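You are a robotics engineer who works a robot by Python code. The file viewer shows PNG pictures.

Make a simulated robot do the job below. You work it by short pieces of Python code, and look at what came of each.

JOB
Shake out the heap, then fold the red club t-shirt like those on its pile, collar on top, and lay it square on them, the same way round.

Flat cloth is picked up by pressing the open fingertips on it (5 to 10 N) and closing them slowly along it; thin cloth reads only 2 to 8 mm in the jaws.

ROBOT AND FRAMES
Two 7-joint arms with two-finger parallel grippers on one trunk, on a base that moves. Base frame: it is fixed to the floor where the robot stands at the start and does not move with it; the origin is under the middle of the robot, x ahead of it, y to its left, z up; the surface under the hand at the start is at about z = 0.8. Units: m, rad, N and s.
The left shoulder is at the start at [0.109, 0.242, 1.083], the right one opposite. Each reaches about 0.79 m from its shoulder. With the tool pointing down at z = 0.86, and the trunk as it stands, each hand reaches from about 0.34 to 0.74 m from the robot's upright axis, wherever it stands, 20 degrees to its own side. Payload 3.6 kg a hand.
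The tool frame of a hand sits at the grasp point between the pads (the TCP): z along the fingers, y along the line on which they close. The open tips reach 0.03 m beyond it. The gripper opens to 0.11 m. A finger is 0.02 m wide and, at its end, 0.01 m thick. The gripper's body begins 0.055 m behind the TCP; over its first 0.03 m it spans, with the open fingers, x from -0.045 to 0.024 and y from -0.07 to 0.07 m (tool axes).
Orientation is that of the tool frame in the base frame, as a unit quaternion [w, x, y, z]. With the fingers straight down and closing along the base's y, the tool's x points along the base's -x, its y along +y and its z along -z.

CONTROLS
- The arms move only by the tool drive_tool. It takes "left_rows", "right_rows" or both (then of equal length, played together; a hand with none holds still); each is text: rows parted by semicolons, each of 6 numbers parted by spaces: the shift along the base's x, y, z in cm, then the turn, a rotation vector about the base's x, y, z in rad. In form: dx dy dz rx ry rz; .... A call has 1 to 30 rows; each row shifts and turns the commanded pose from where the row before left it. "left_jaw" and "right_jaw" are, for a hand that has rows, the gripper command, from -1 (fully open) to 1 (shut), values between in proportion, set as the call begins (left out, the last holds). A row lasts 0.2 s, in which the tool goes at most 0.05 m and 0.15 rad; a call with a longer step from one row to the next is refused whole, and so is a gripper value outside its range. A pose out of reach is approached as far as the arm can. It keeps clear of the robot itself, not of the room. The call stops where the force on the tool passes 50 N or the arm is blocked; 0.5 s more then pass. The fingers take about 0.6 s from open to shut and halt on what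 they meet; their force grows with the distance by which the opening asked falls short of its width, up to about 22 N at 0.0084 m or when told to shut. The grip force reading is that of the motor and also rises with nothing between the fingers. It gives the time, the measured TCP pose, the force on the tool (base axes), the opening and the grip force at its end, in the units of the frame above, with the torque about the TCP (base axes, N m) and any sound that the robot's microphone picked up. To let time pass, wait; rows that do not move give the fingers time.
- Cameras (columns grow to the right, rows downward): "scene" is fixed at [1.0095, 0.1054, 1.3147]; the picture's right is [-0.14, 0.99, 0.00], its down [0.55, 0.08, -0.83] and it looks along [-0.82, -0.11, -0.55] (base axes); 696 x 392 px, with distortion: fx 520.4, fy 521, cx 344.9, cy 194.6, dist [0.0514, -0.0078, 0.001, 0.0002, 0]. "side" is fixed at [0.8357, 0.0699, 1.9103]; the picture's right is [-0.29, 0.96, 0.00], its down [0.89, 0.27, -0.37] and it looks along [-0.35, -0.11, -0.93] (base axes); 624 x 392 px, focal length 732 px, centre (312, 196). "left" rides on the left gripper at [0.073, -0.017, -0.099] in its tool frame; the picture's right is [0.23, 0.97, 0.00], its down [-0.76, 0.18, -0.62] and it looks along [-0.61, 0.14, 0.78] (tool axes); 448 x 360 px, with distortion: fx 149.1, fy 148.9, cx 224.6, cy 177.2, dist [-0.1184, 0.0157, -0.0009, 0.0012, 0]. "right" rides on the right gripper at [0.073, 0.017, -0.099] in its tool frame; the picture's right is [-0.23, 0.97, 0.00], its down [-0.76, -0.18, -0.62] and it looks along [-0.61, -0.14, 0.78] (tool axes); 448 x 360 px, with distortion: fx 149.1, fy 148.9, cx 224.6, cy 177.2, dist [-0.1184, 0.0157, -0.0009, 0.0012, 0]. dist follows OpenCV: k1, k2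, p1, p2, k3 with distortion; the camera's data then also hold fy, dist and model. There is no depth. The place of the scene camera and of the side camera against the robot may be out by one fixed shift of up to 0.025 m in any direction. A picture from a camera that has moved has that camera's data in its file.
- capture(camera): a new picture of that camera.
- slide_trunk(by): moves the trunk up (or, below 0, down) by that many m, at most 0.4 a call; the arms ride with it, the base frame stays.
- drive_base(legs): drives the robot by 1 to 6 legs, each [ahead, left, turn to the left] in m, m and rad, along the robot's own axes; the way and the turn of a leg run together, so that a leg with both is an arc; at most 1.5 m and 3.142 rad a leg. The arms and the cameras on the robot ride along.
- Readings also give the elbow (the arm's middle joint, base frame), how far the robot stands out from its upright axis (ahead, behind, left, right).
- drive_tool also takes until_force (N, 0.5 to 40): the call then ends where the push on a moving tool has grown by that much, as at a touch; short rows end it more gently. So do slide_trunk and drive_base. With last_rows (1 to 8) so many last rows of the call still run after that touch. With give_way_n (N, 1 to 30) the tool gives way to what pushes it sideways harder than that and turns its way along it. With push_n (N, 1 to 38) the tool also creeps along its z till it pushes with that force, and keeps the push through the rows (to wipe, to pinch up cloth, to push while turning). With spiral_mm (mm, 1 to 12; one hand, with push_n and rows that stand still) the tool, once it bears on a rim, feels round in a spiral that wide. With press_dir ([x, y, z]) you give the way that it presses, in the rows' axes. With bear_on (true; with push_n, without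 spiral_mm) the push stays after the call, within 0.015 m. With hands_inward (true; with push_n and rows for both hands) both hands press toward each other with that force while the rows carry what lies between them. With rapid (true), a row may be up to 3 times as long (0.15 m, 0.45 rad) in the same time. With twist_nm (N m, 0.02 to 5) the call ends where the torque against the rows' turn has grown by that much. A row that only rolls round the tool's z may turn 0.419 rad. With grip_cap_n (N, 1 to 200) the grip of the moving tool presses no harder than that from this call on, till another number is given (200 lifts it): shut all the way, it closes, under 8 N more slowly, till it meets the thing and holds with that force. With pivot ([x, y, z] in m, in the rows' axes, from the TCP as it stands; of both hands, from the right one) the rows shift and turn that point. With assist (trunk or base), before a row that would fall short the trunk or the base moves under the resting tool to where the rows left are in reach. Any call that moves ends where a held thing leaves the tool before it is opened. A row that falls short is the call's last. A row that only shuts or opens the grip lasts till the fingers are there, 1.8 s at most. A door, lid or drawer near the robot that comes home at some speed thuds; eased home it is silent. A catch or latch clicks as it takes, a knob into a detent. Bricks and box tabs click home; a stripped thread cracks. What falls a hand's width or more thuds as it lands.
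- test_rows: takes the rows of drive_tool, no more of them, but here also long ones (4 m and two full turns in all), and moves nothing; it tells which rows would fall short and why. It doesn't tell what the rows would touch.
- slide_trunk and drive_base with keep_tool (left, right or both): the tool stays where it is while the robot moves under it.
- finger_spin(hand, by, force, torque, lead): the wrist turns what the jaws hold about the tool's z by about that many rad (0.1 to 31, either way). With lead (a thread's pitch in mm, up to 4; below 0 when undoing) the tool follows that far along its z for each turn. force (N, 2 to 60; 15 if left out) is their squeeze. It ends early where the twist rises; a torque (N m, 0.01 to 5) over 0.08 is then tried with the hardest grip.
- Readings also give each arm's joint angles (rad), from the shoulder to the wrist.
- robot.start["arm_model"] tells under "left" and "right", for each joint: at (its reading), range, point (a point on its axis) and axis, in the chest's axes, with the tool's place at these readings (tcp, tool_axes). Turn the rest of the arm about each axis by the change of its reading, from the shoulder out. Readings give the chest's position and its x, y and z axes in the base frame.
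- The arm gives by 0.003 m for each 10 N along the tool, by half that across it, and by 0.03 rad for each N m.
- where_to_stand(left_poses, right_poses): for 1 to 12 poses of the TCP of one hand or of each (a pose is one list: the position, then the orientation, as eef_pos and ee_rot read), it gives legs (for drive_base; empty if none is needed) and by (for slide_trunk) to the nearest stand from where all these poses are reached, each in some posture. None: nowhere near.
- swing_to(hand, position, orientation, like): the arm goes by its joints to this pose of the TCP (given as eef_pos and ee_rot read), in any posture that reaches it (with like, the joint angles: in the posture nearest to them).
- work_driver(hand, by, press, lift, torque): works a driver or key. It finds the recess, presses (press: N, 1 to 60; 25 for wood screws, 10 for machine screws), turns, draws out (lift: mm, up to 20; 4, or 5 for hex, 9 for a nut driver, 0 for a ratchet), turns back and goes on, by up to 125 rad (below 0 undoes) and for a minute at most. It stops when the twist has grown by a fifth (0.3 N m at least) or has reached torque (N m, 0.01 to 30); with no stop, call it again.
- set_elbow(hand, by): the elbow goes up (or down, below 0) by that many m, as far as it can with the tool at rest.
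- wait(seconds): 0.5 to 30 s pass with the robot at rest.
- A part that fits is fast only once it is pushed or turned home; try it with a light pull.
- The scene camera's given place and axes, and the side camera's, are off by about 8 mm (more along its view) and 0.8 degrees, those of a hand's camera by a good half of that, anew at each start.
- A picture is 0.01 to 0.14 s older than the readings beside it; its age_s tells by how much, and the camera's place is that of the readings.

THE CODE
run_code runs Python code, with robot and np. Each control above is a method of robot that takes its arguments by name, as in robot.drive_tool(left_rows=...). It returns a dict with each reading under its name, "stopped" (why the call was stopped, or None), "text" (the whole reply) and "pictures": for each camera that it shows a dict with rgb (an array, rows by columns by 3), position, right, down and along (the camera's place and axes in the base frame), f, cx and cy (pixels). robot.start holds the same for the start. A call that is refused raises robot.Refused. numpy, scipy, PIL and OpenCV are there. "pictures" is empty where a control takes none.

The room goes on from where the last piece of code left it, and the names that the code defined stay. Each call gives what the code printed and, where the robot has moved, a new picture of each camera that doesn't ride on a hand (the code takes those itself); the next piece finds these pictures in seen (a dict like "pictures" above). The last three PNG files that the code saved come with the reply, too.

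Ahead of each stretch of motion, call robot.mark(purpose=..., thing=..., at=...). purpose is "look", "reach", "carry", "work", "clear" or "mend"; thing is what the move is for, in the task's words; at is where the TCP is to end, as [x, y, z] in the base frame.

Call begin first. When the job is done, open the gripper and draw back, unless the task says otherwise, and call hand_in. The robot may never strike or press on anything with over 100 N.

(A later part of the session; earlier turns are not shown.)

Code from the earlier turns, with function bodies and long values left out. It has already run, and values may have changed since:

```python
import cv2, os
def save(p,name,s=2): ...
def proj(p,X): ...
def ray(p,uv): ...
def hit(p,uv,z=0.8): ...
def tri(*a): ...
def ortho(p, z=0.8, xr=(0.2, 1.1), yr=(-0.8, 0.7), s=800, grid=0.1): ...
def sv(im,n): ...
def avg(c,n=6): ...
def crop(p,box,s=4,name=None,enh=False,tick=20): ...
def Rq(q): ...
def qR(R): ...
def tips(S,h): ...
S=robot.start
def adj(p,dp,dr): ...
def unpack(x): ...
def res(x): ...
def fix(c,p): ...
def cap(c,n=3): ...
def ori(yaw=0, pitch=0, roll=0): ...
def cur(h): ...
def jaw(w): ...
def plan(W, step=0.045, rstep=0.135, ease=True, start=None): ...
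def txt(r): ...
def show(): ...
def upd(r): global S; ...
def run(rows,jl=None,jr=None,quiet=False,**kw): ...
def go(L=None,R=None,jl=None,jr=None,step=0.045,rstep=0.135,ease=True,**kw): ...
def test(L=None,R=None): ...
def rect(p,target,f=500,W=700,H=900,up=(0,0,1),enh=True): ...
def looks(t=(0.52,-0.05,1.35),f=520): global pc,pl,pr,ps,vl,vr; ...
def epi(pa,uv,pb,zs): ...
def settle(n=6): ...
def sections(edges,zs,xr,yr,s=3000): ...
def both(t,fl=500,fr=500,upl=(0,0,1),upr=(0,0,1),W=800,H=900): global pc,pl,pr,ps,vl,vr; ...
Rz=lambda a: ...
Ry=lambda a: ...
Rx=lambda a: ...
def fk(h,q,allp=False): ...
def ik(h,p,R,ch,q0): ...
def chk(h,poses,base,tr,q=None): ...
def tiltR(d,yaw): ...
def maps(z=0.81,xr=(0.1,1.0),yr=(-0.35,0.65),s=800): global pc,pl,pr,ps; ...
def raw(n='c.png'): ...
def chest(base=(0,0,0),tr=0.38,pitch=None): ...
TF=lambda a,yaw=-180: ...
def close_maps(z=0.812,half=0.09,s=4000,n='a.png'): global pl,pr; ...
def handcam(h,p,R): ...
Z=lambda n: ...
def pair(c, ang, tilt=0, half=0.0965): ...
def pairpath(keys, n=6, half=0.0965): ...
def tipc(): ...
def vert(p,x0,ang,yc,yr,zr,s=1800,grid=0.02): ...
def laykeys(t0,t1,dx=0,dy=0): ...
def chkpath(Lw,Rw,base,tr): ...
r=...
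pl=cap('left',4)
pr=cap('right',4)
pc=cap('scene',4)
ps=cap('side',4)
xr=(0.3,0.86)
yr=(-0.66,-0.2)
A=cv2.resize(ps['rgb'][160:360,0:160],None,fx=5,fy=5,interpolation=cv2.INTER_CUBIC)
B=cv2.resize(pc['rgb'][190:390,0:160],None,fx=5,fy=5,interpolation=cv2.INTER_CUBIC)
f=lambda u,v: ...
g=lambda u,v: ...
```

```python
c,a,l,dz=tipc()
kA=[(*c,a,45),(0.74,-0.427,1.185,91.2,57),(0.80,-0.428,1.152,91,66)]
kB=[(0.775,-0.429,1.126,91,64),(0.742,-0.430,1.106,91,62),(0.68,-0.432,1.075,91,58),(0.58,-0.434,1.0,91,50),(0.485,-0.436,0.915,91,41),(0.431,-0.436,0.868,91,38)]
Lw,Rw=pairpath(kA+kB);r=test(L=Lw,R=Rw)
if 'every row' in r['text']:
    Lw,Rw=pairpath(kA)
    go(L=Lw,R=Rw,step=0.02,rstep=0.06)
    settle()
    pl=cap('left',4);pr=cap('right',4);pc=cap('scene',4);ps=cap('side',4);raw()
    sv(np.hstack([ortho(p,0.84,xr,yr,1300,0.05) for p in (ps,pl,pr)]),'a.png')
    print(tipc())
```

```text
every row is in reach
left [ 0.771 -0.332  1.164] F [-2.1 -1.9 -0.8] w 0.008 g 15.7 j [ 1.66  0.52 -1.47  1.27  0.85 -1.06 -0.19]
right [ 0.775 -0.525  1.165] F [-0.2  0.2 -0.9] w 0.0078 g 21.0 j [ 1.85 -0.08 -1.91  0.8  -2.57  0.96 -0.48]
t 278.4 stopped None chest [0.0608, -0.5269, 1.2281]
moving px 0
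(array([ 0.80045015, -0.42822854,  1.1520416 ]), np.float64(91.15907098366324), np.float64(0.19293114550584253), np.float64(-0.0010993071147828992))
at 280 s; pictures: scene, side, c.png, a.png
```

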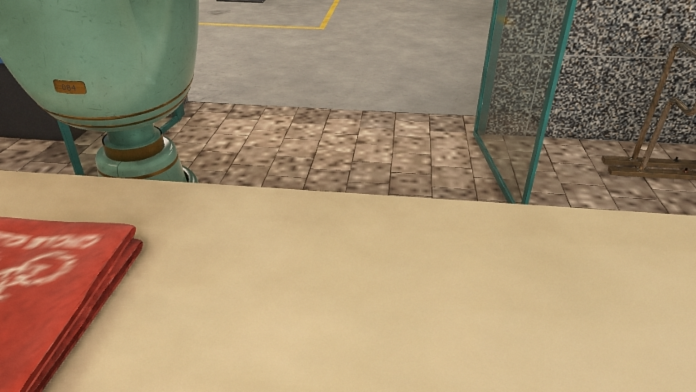

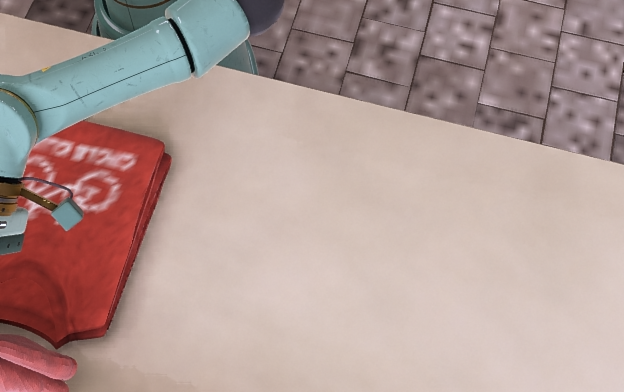

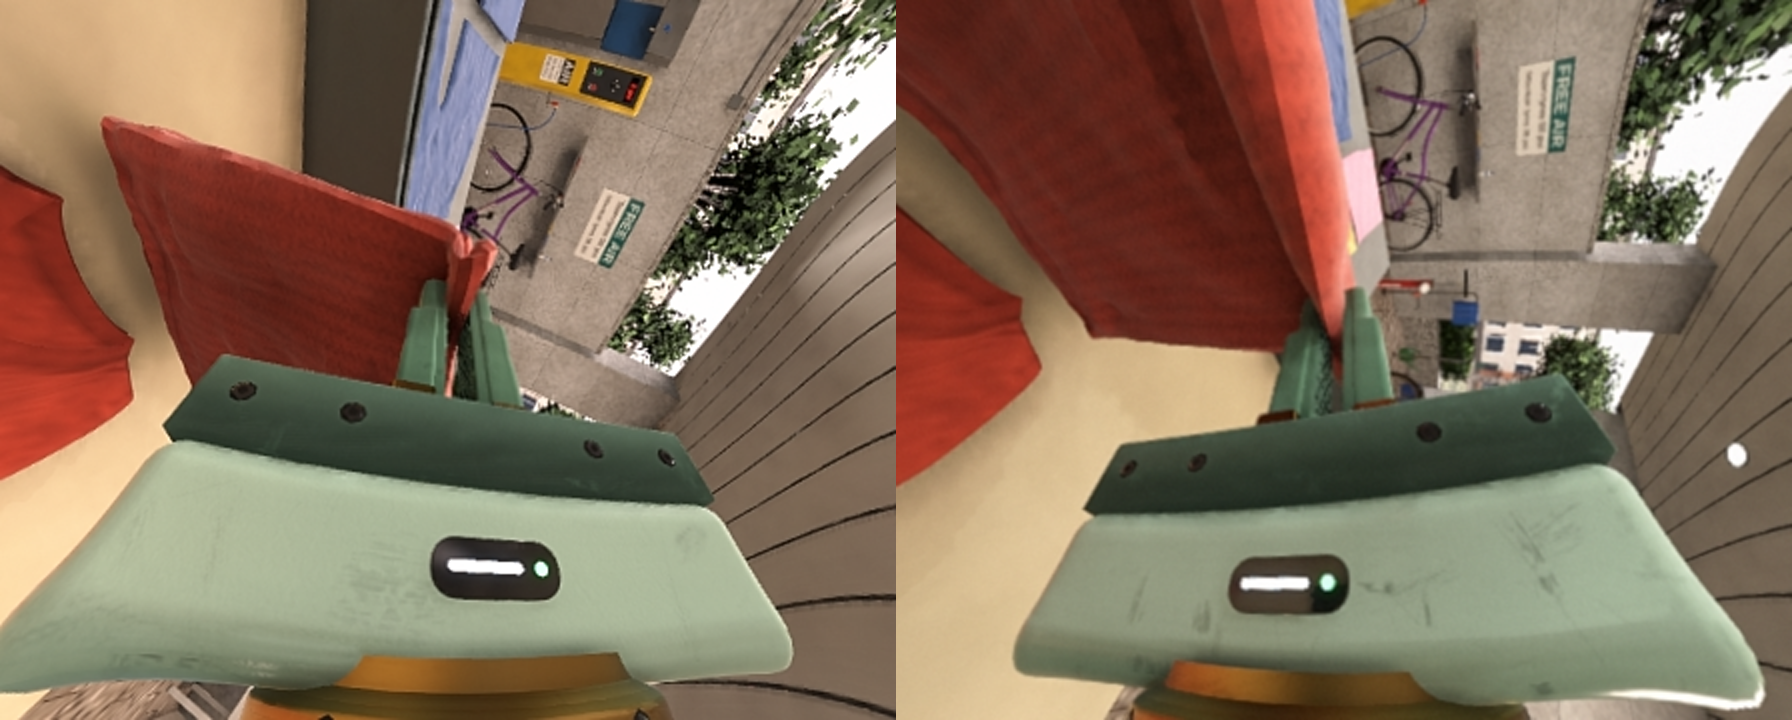

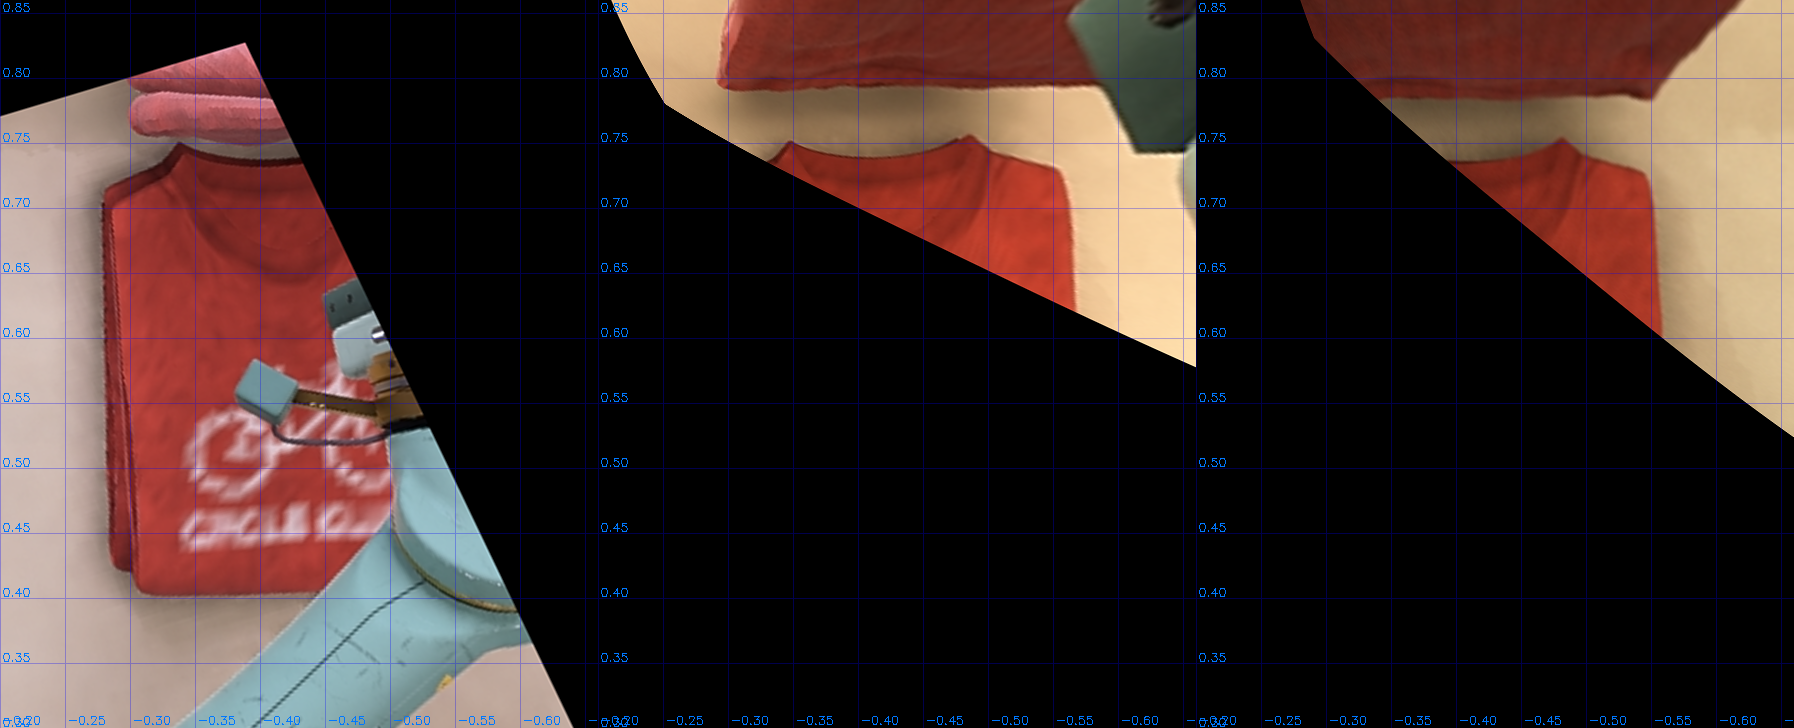

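```python
c,a,l,dz=tipc()
kB1=[(*c,a,66),(0.775,-0.429,1.126,91,64),(0.742,-0.430,1.106,91,62),(0.68,-0.432,1.075,91,58),(0.58,-0.434,1.0,91,50),(0.52,-0.435,0.947,91,44)]
Lw,Rw=pairpath(kB1);r=test(L=Lw,R=Rw)
if 'every row' in r['text']:
    go(L=Lw,R=Rw,step=0.02,rstep=0.06)
    settle()
    pl=cap('left',4);pr=cap('right',4);pc=cap('scene',4);ps=cap('side',4);raw()
    sv(np.hstack([ortho(p,0.848,xr,yr,1300,0.05) for p in (ps,pl,pr)]),'a.png')
    A=cv2.resize(ps['rgb'][100:392,0:200],None,fx=4,fy=4,interpolation=cv2.INTER_CUBIC)
    B=cv2.resize(pc['rgb'][100:392,0:200],None,fx=4,fy=4,interpolation=cv2.INTER_CUBIC)
    sv(np.hstack([A,B]),'b.png')
    print(tipc())
```

```text
every row is in reach
left [ 0.497 -0.339  0.969] F [-1.3 -1.5 -0.4] w 0.008 g 16.4 j [ 1.35  0.88 -1.64  2.26  0.92 -1.66  0.48]
right [ 0.5   -0.532  0.968] F [ 0.2  0.2 -0.5] w 0.0078 g 21.3 j [ 1.89  0.08 -2.16  1.93 -2.8   1.5   0.13]
t 284.3 stopped None chest [0.0616, -0.5269, 1.2254]
moving px 0
(array([ 0.51972889, -0.43520418,  0.94711165]), np.float64(90.94575337913699), np.float64(0.19225670766766972), np.float64(0.0010196577131176277))
at 285 s; pictures: scene, side, c.png, a.png, b.png
```

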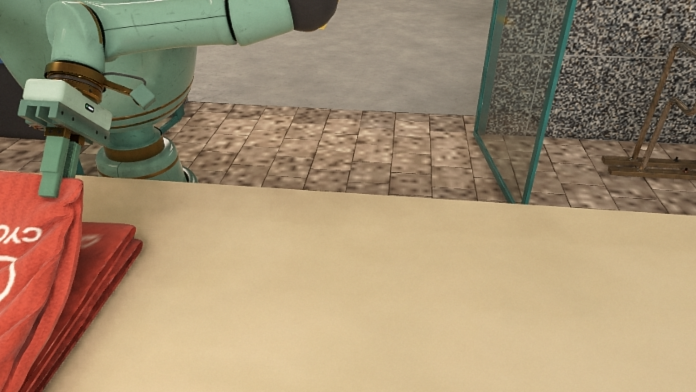

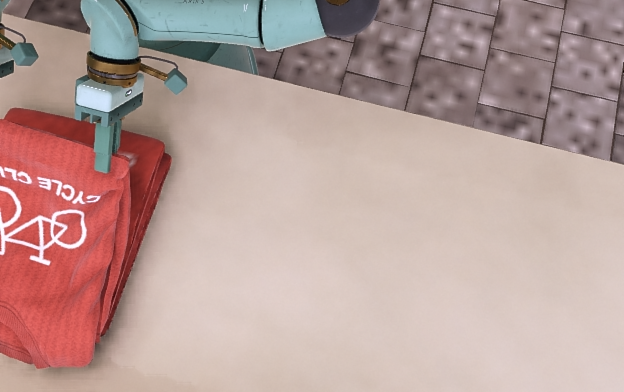

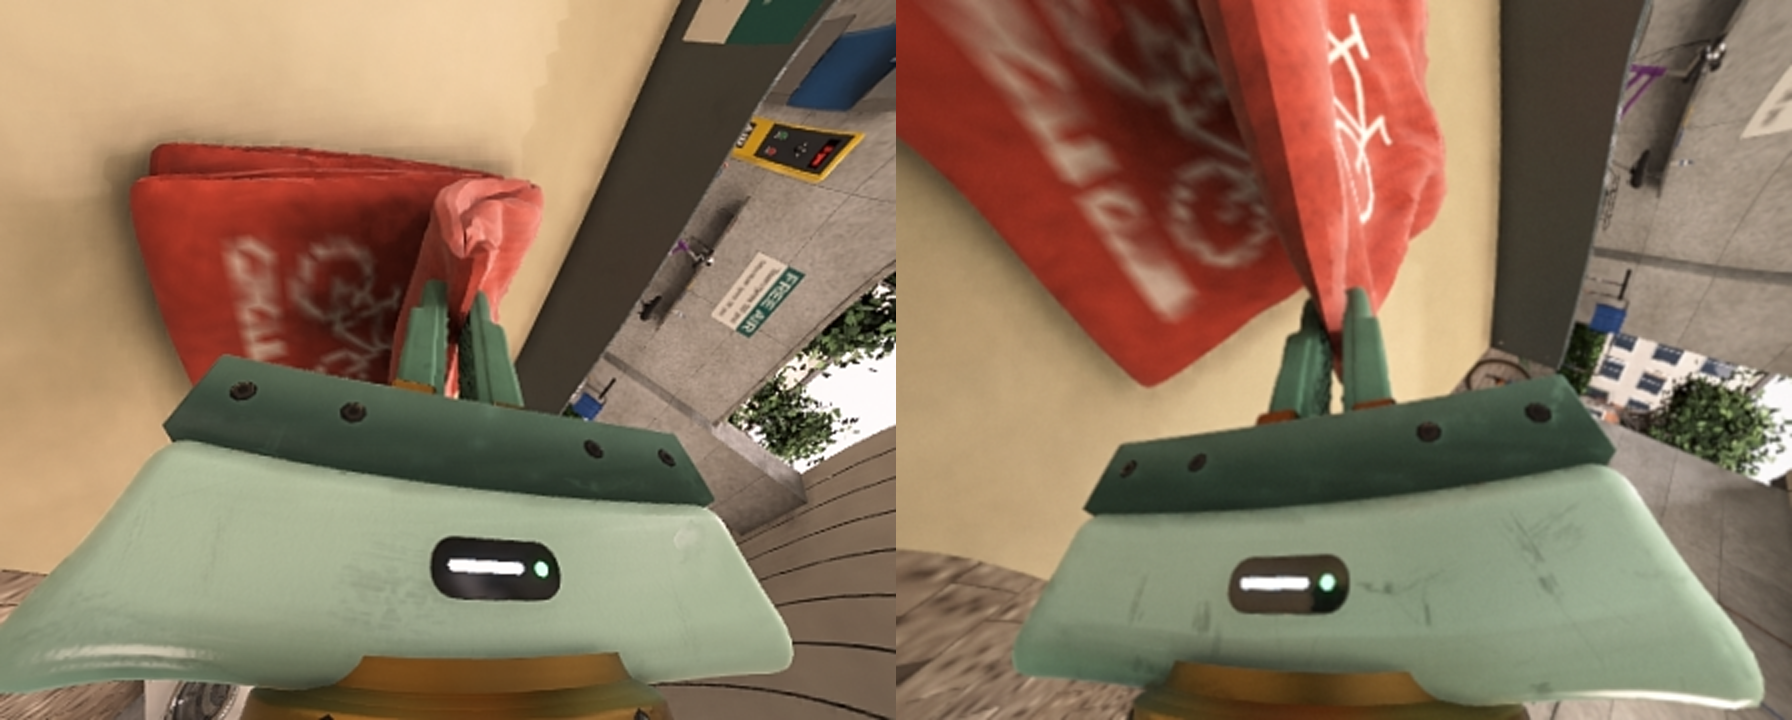

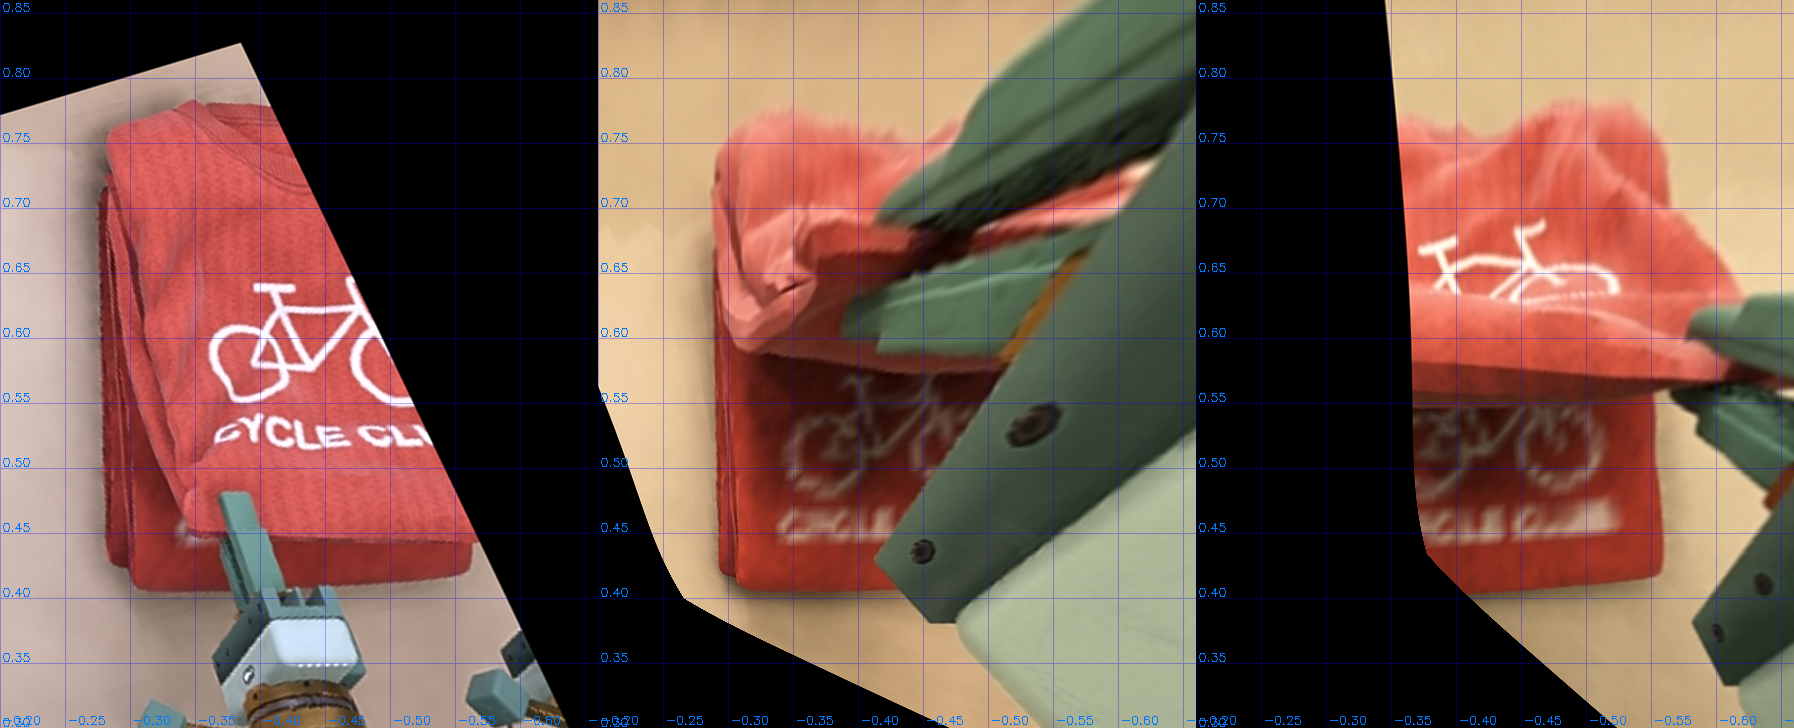

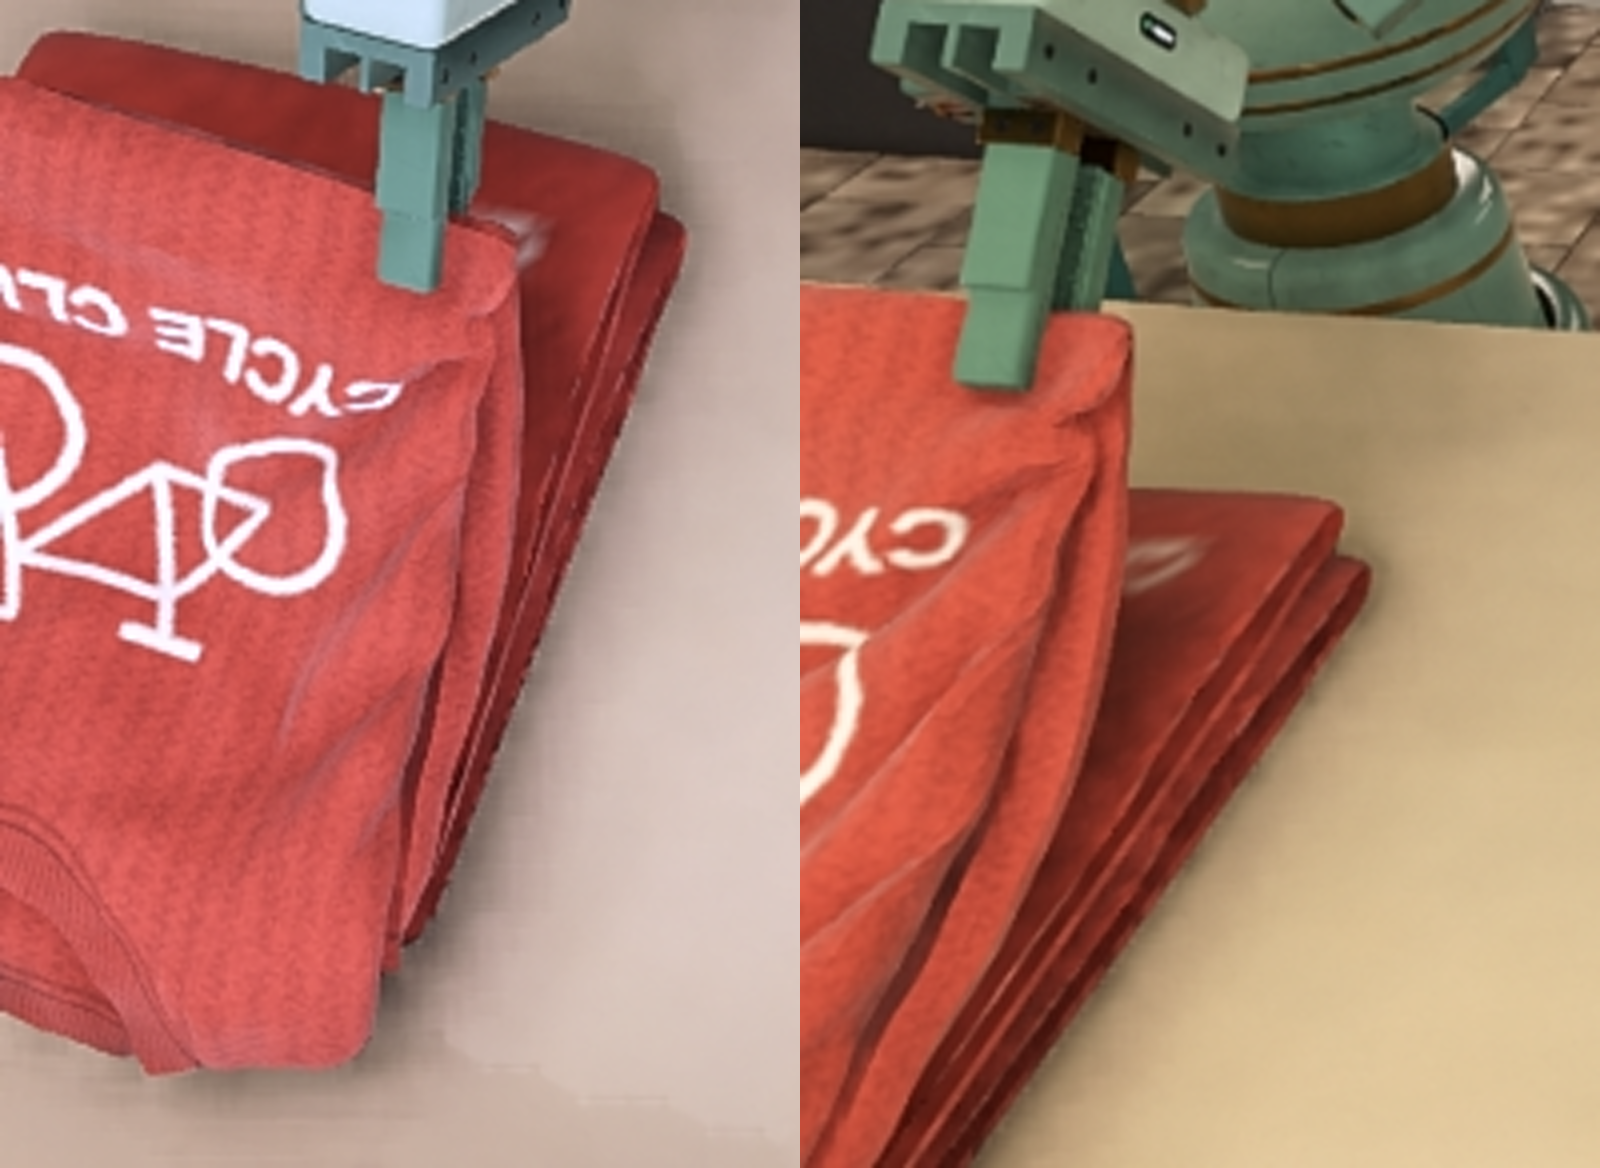

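```python
c,a,l,dz=tipc()
kB2=[(*c,a,44),(0.478,-0.436,0.905,91.5,41),(0.448,-0.4365,0.878,91.8,39),(0.430,-0.4365,0.868,92,38)]
Lw,Rw=pairpath(kB2);r=test(L=Lw,R=Rw)
def pilemaps(z=0.858):
    global pl,pr,pc,ps
    pl=cap('left',4);pr=cap('right',4);pc=cap('scene',4);ps=cap('side',4);raw()
    sv(np.hstack([ortho(p,z,(0.34,0.82),(-0.62,-0.24),1600,0.05) for p in (ps,pl,pr)]),'a.png')
    A=cv2.resize(ps['rgb'][80:372,0:200],None,fx=4,fy=4,interpolation=cv2.INTER_CUBIC)
    B=cv2.resize(pc['rgb'][100:392,0:200],None,fx=4,fy=4,interpolation=cv2.INTER_CUBIC)
    sv(np.hstack([A,B]),'b.png')
if 'every row' in r['text']:
    go(L=Lw,R=Rw,step=0.014,rstep=0.05)
    settle();pilemaps()
    print(tipc())
```

```text
every row is in reach
left [ 0.408 -0.34   0.892] F [-1.  -1.3 -0.2] w 0.008 g 16.1 j [ 1.13  0.89 -1.75  2.35  0.76 -1.76  0.66]
right [ 0.414 -0.534  0.893] F [ 0.4  0.4 -0.1] w 0.0078 g 21.1 j [ 1.81 -0.09 -2.34  2.03 -2.86  1.5   0.43]
t 287.3 stopped None chest [0.0606, -0.527, 1.228]
moving px 8
(array([ 0.42942734, -0.43635287,  0.86848417]), np.float64(91.87027678553652), np.float64(0.1932576387223878), np.float64(-0.0009821606563232832))
at 288 s; pictures: scene, side, c.png, a.png, b.png
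```

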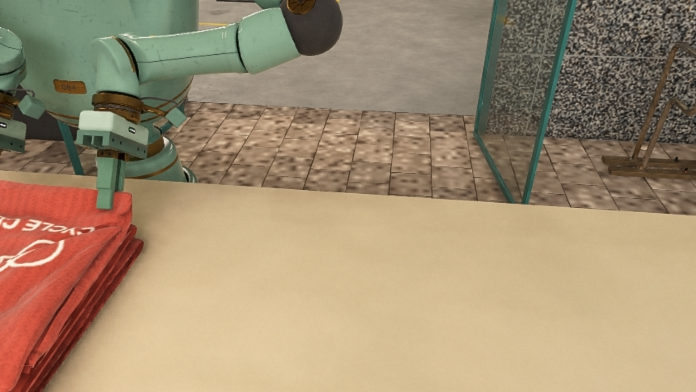

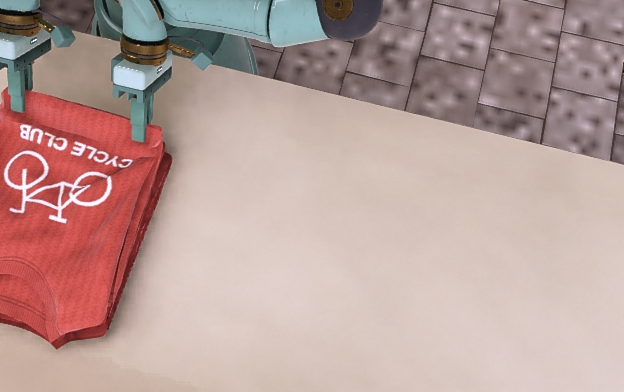

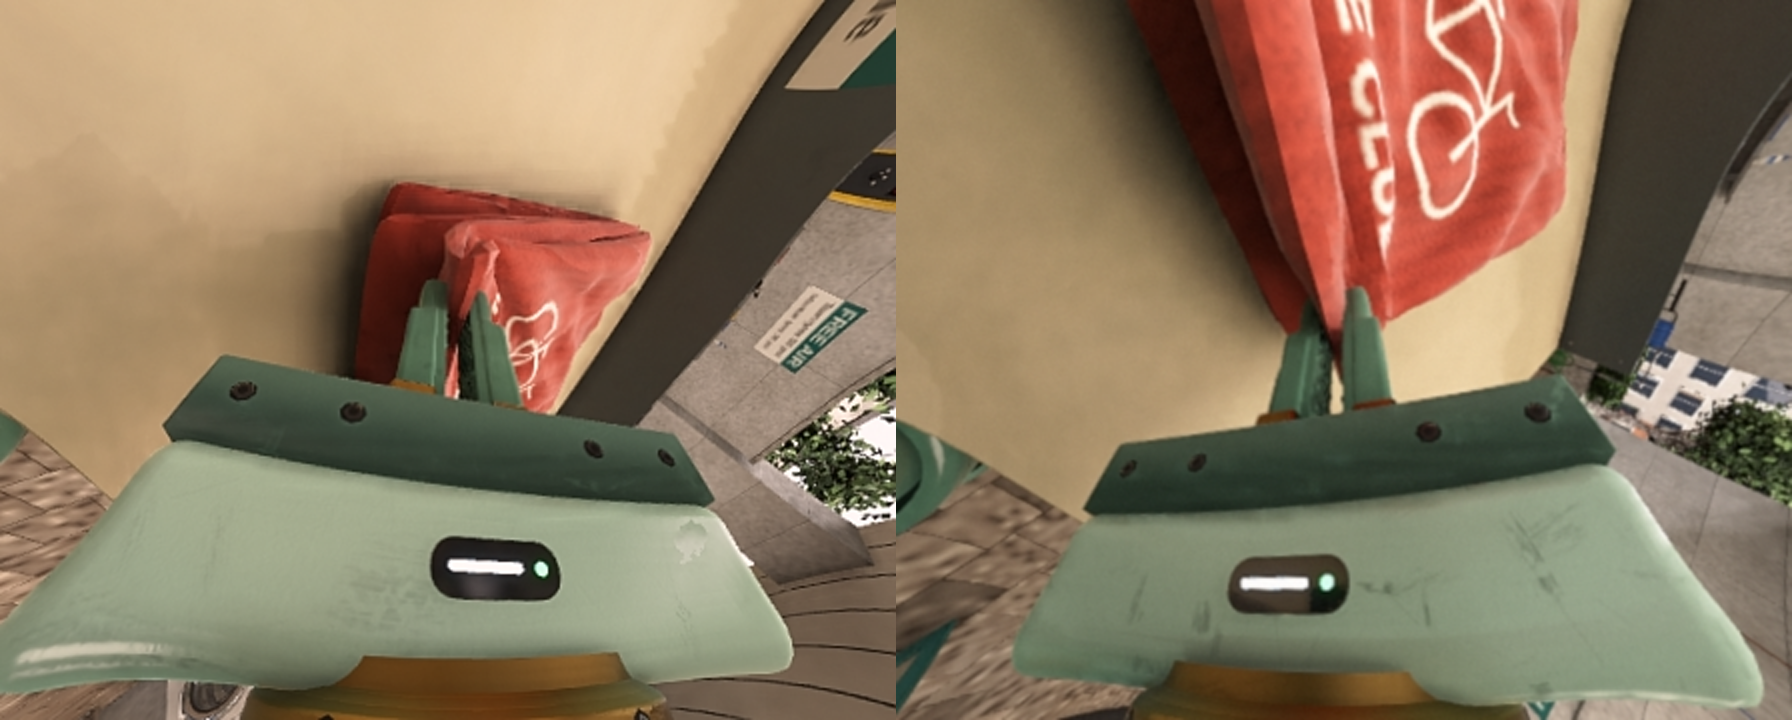

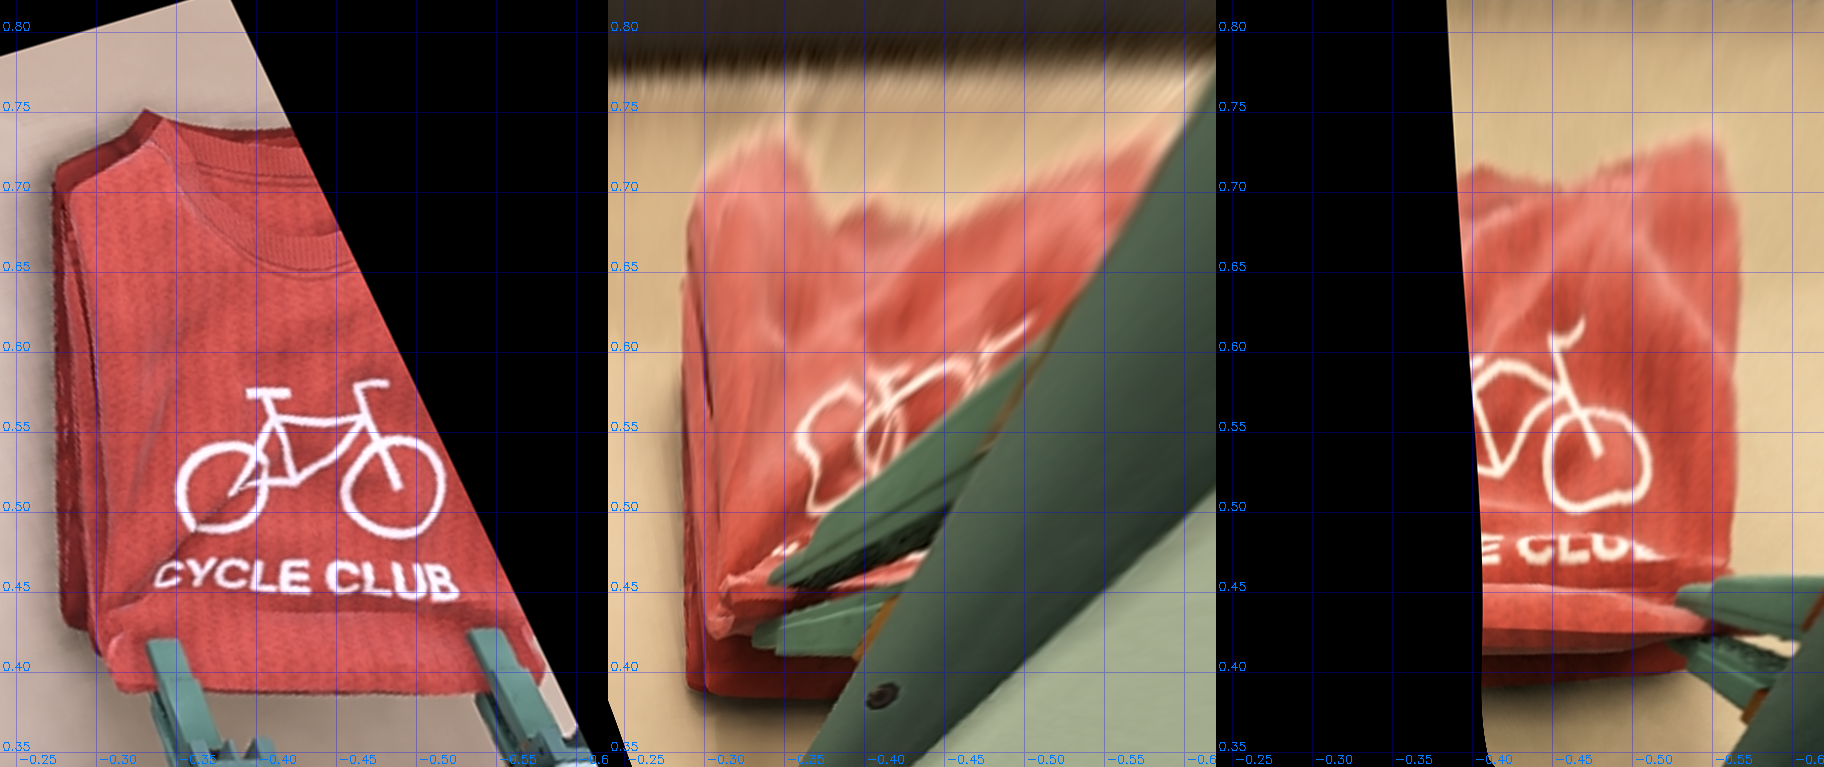

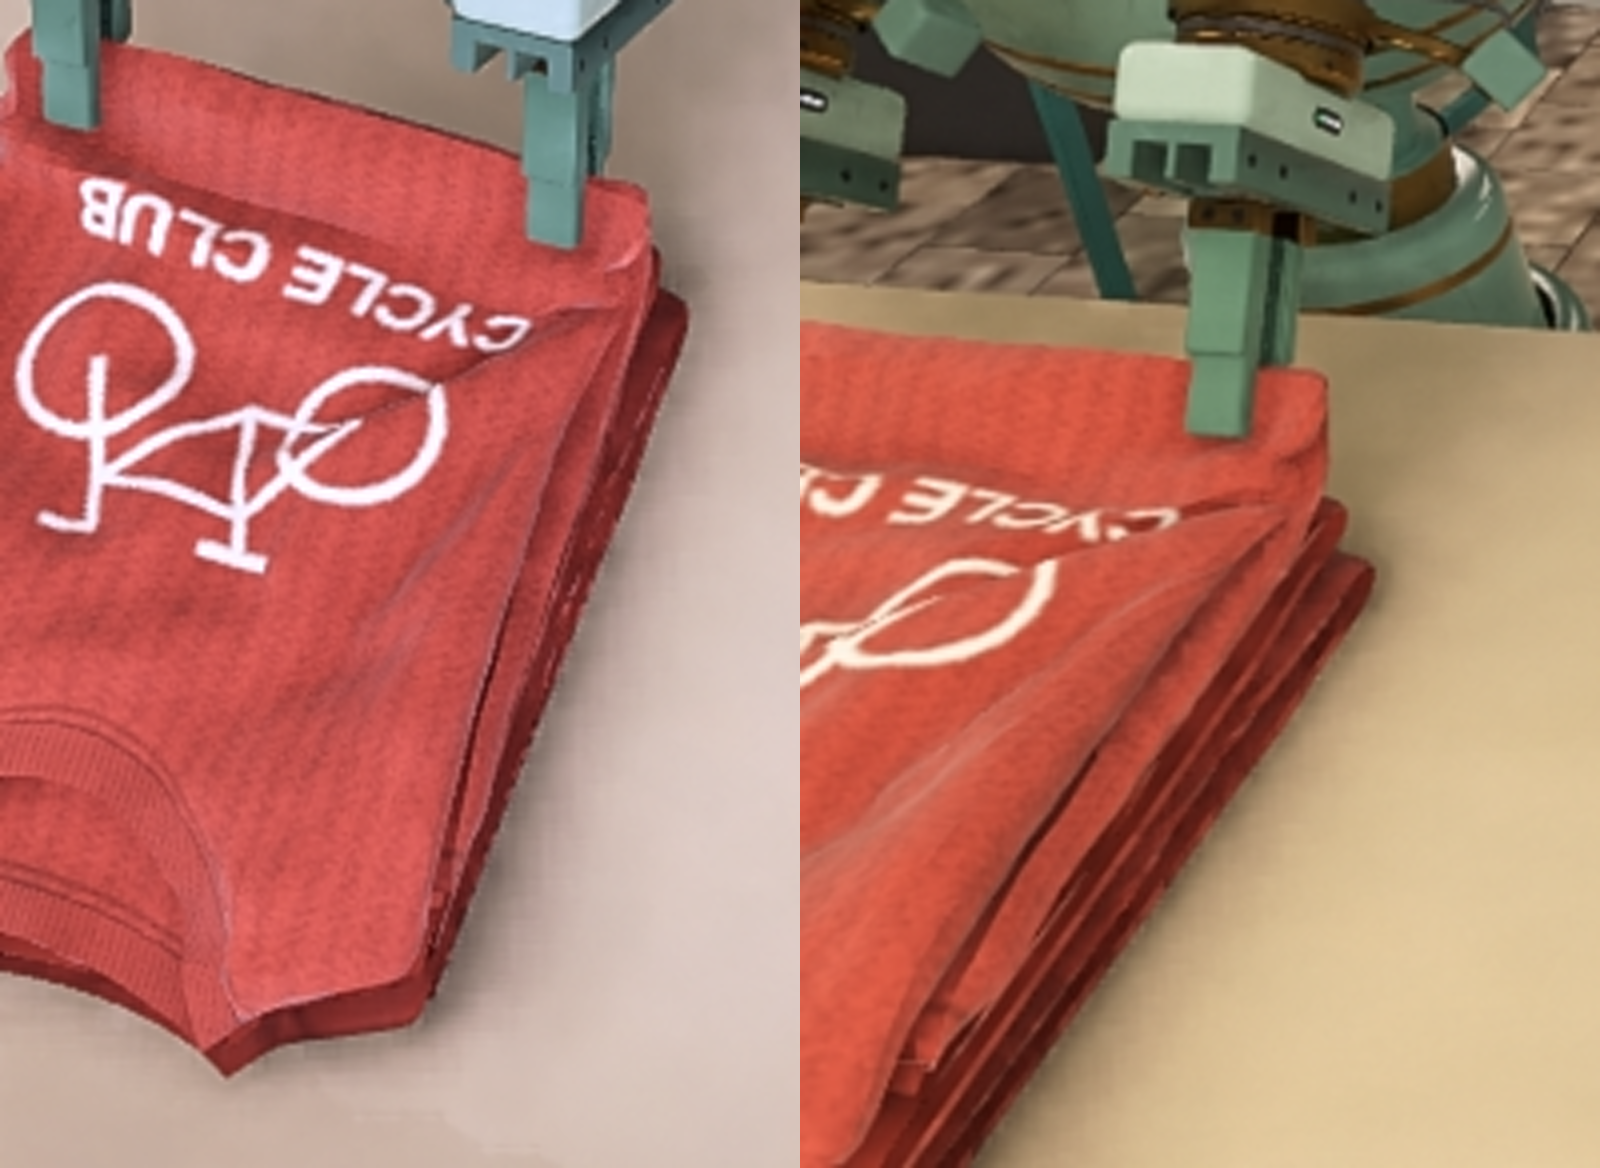

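```python
c,a,l,dz=tipc()
kC=[(*c,a,38),(0.405,-0.437,0.869,92,36),(0.378,-0.438,0.874,92,31),(0.368,-0.438,0.90,92,24),(0.375,-0.44,0.96,92,15)]
Lw,Rw=pairpath(kC);r=test(L=Lw,R=Rw)
```

```text
left hand would fall short: row 3 (row 3: joint 4 at its end (1 is at the shoulder); short by 0.016 m and 0.052 rad; another posture of the arm reaches the last pose; with assist the robot looks for a place from which the rows are in reach)
at 288 s; pictures: scene, side
```

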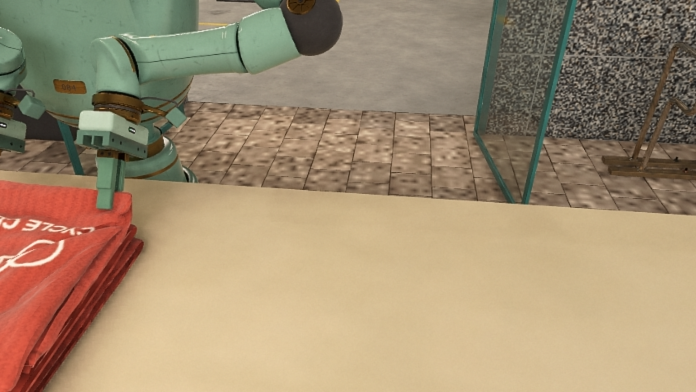

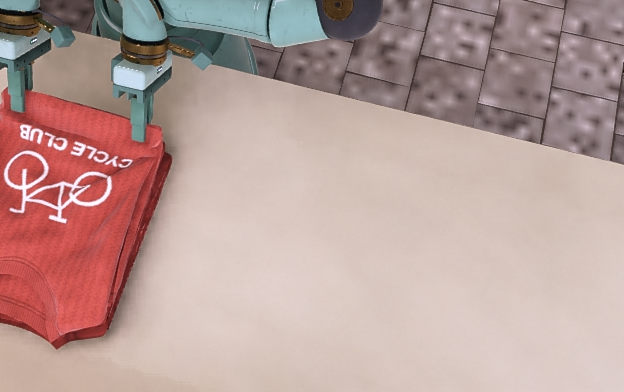

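```python
kC=[(*c,a,38),(0.405,-0.437,0.868,92,31),(0.378,-0.438,0.872,92,19),(0.368,-0.438,0.90,92,11),(0.37,-0.44,0.97,92,8)]
Lw,Rw=pairpath(kC);r=test(L=Lw,R=Rw)
if 'every row' in r['text']:
    robot.mark(purpose="clear",thing="folded red club t-shirt",at=[0.363,-0.343,1.0])
    rows=plan({'left':Lw,'right':Rw},0.018,0.07)
    rows={h:np.vstack([np.zeros((2,6)),v]) for h,v in rows.items()}
    run(rows,jaw(0.03),jaw(0.03))
    settle();pilemaps()
    print(tipc())
```

```text
every row is in reach
left [ 0.362 -0.344  1.   ] F [-0.6 -0.2  0. ] w 0.0301 g 0.1 j [ 1.54  0.91 -1.58  2.44  1.9  -1.9   0.61]
right [ 0.369 -0.537  0.999] F [-0.4 -0.1 -0.2] w 0.0299 g 0.0 j [ 1.98  0.18 -1.97  2.09 -2.01  1.38 -0.11]
t 291.4 stopped None chest [0.0604, -0.5268, 1.228]
moving px 0
(array([ 0.36959836, -0.43982973,  0.97010358]), np.float64(91.99785222845688), np.float64(0.19327327921002643), np.float64(0.0007941690895806319))
at 291 s; pictures: scene, side, c.png, a.png, b.png
```

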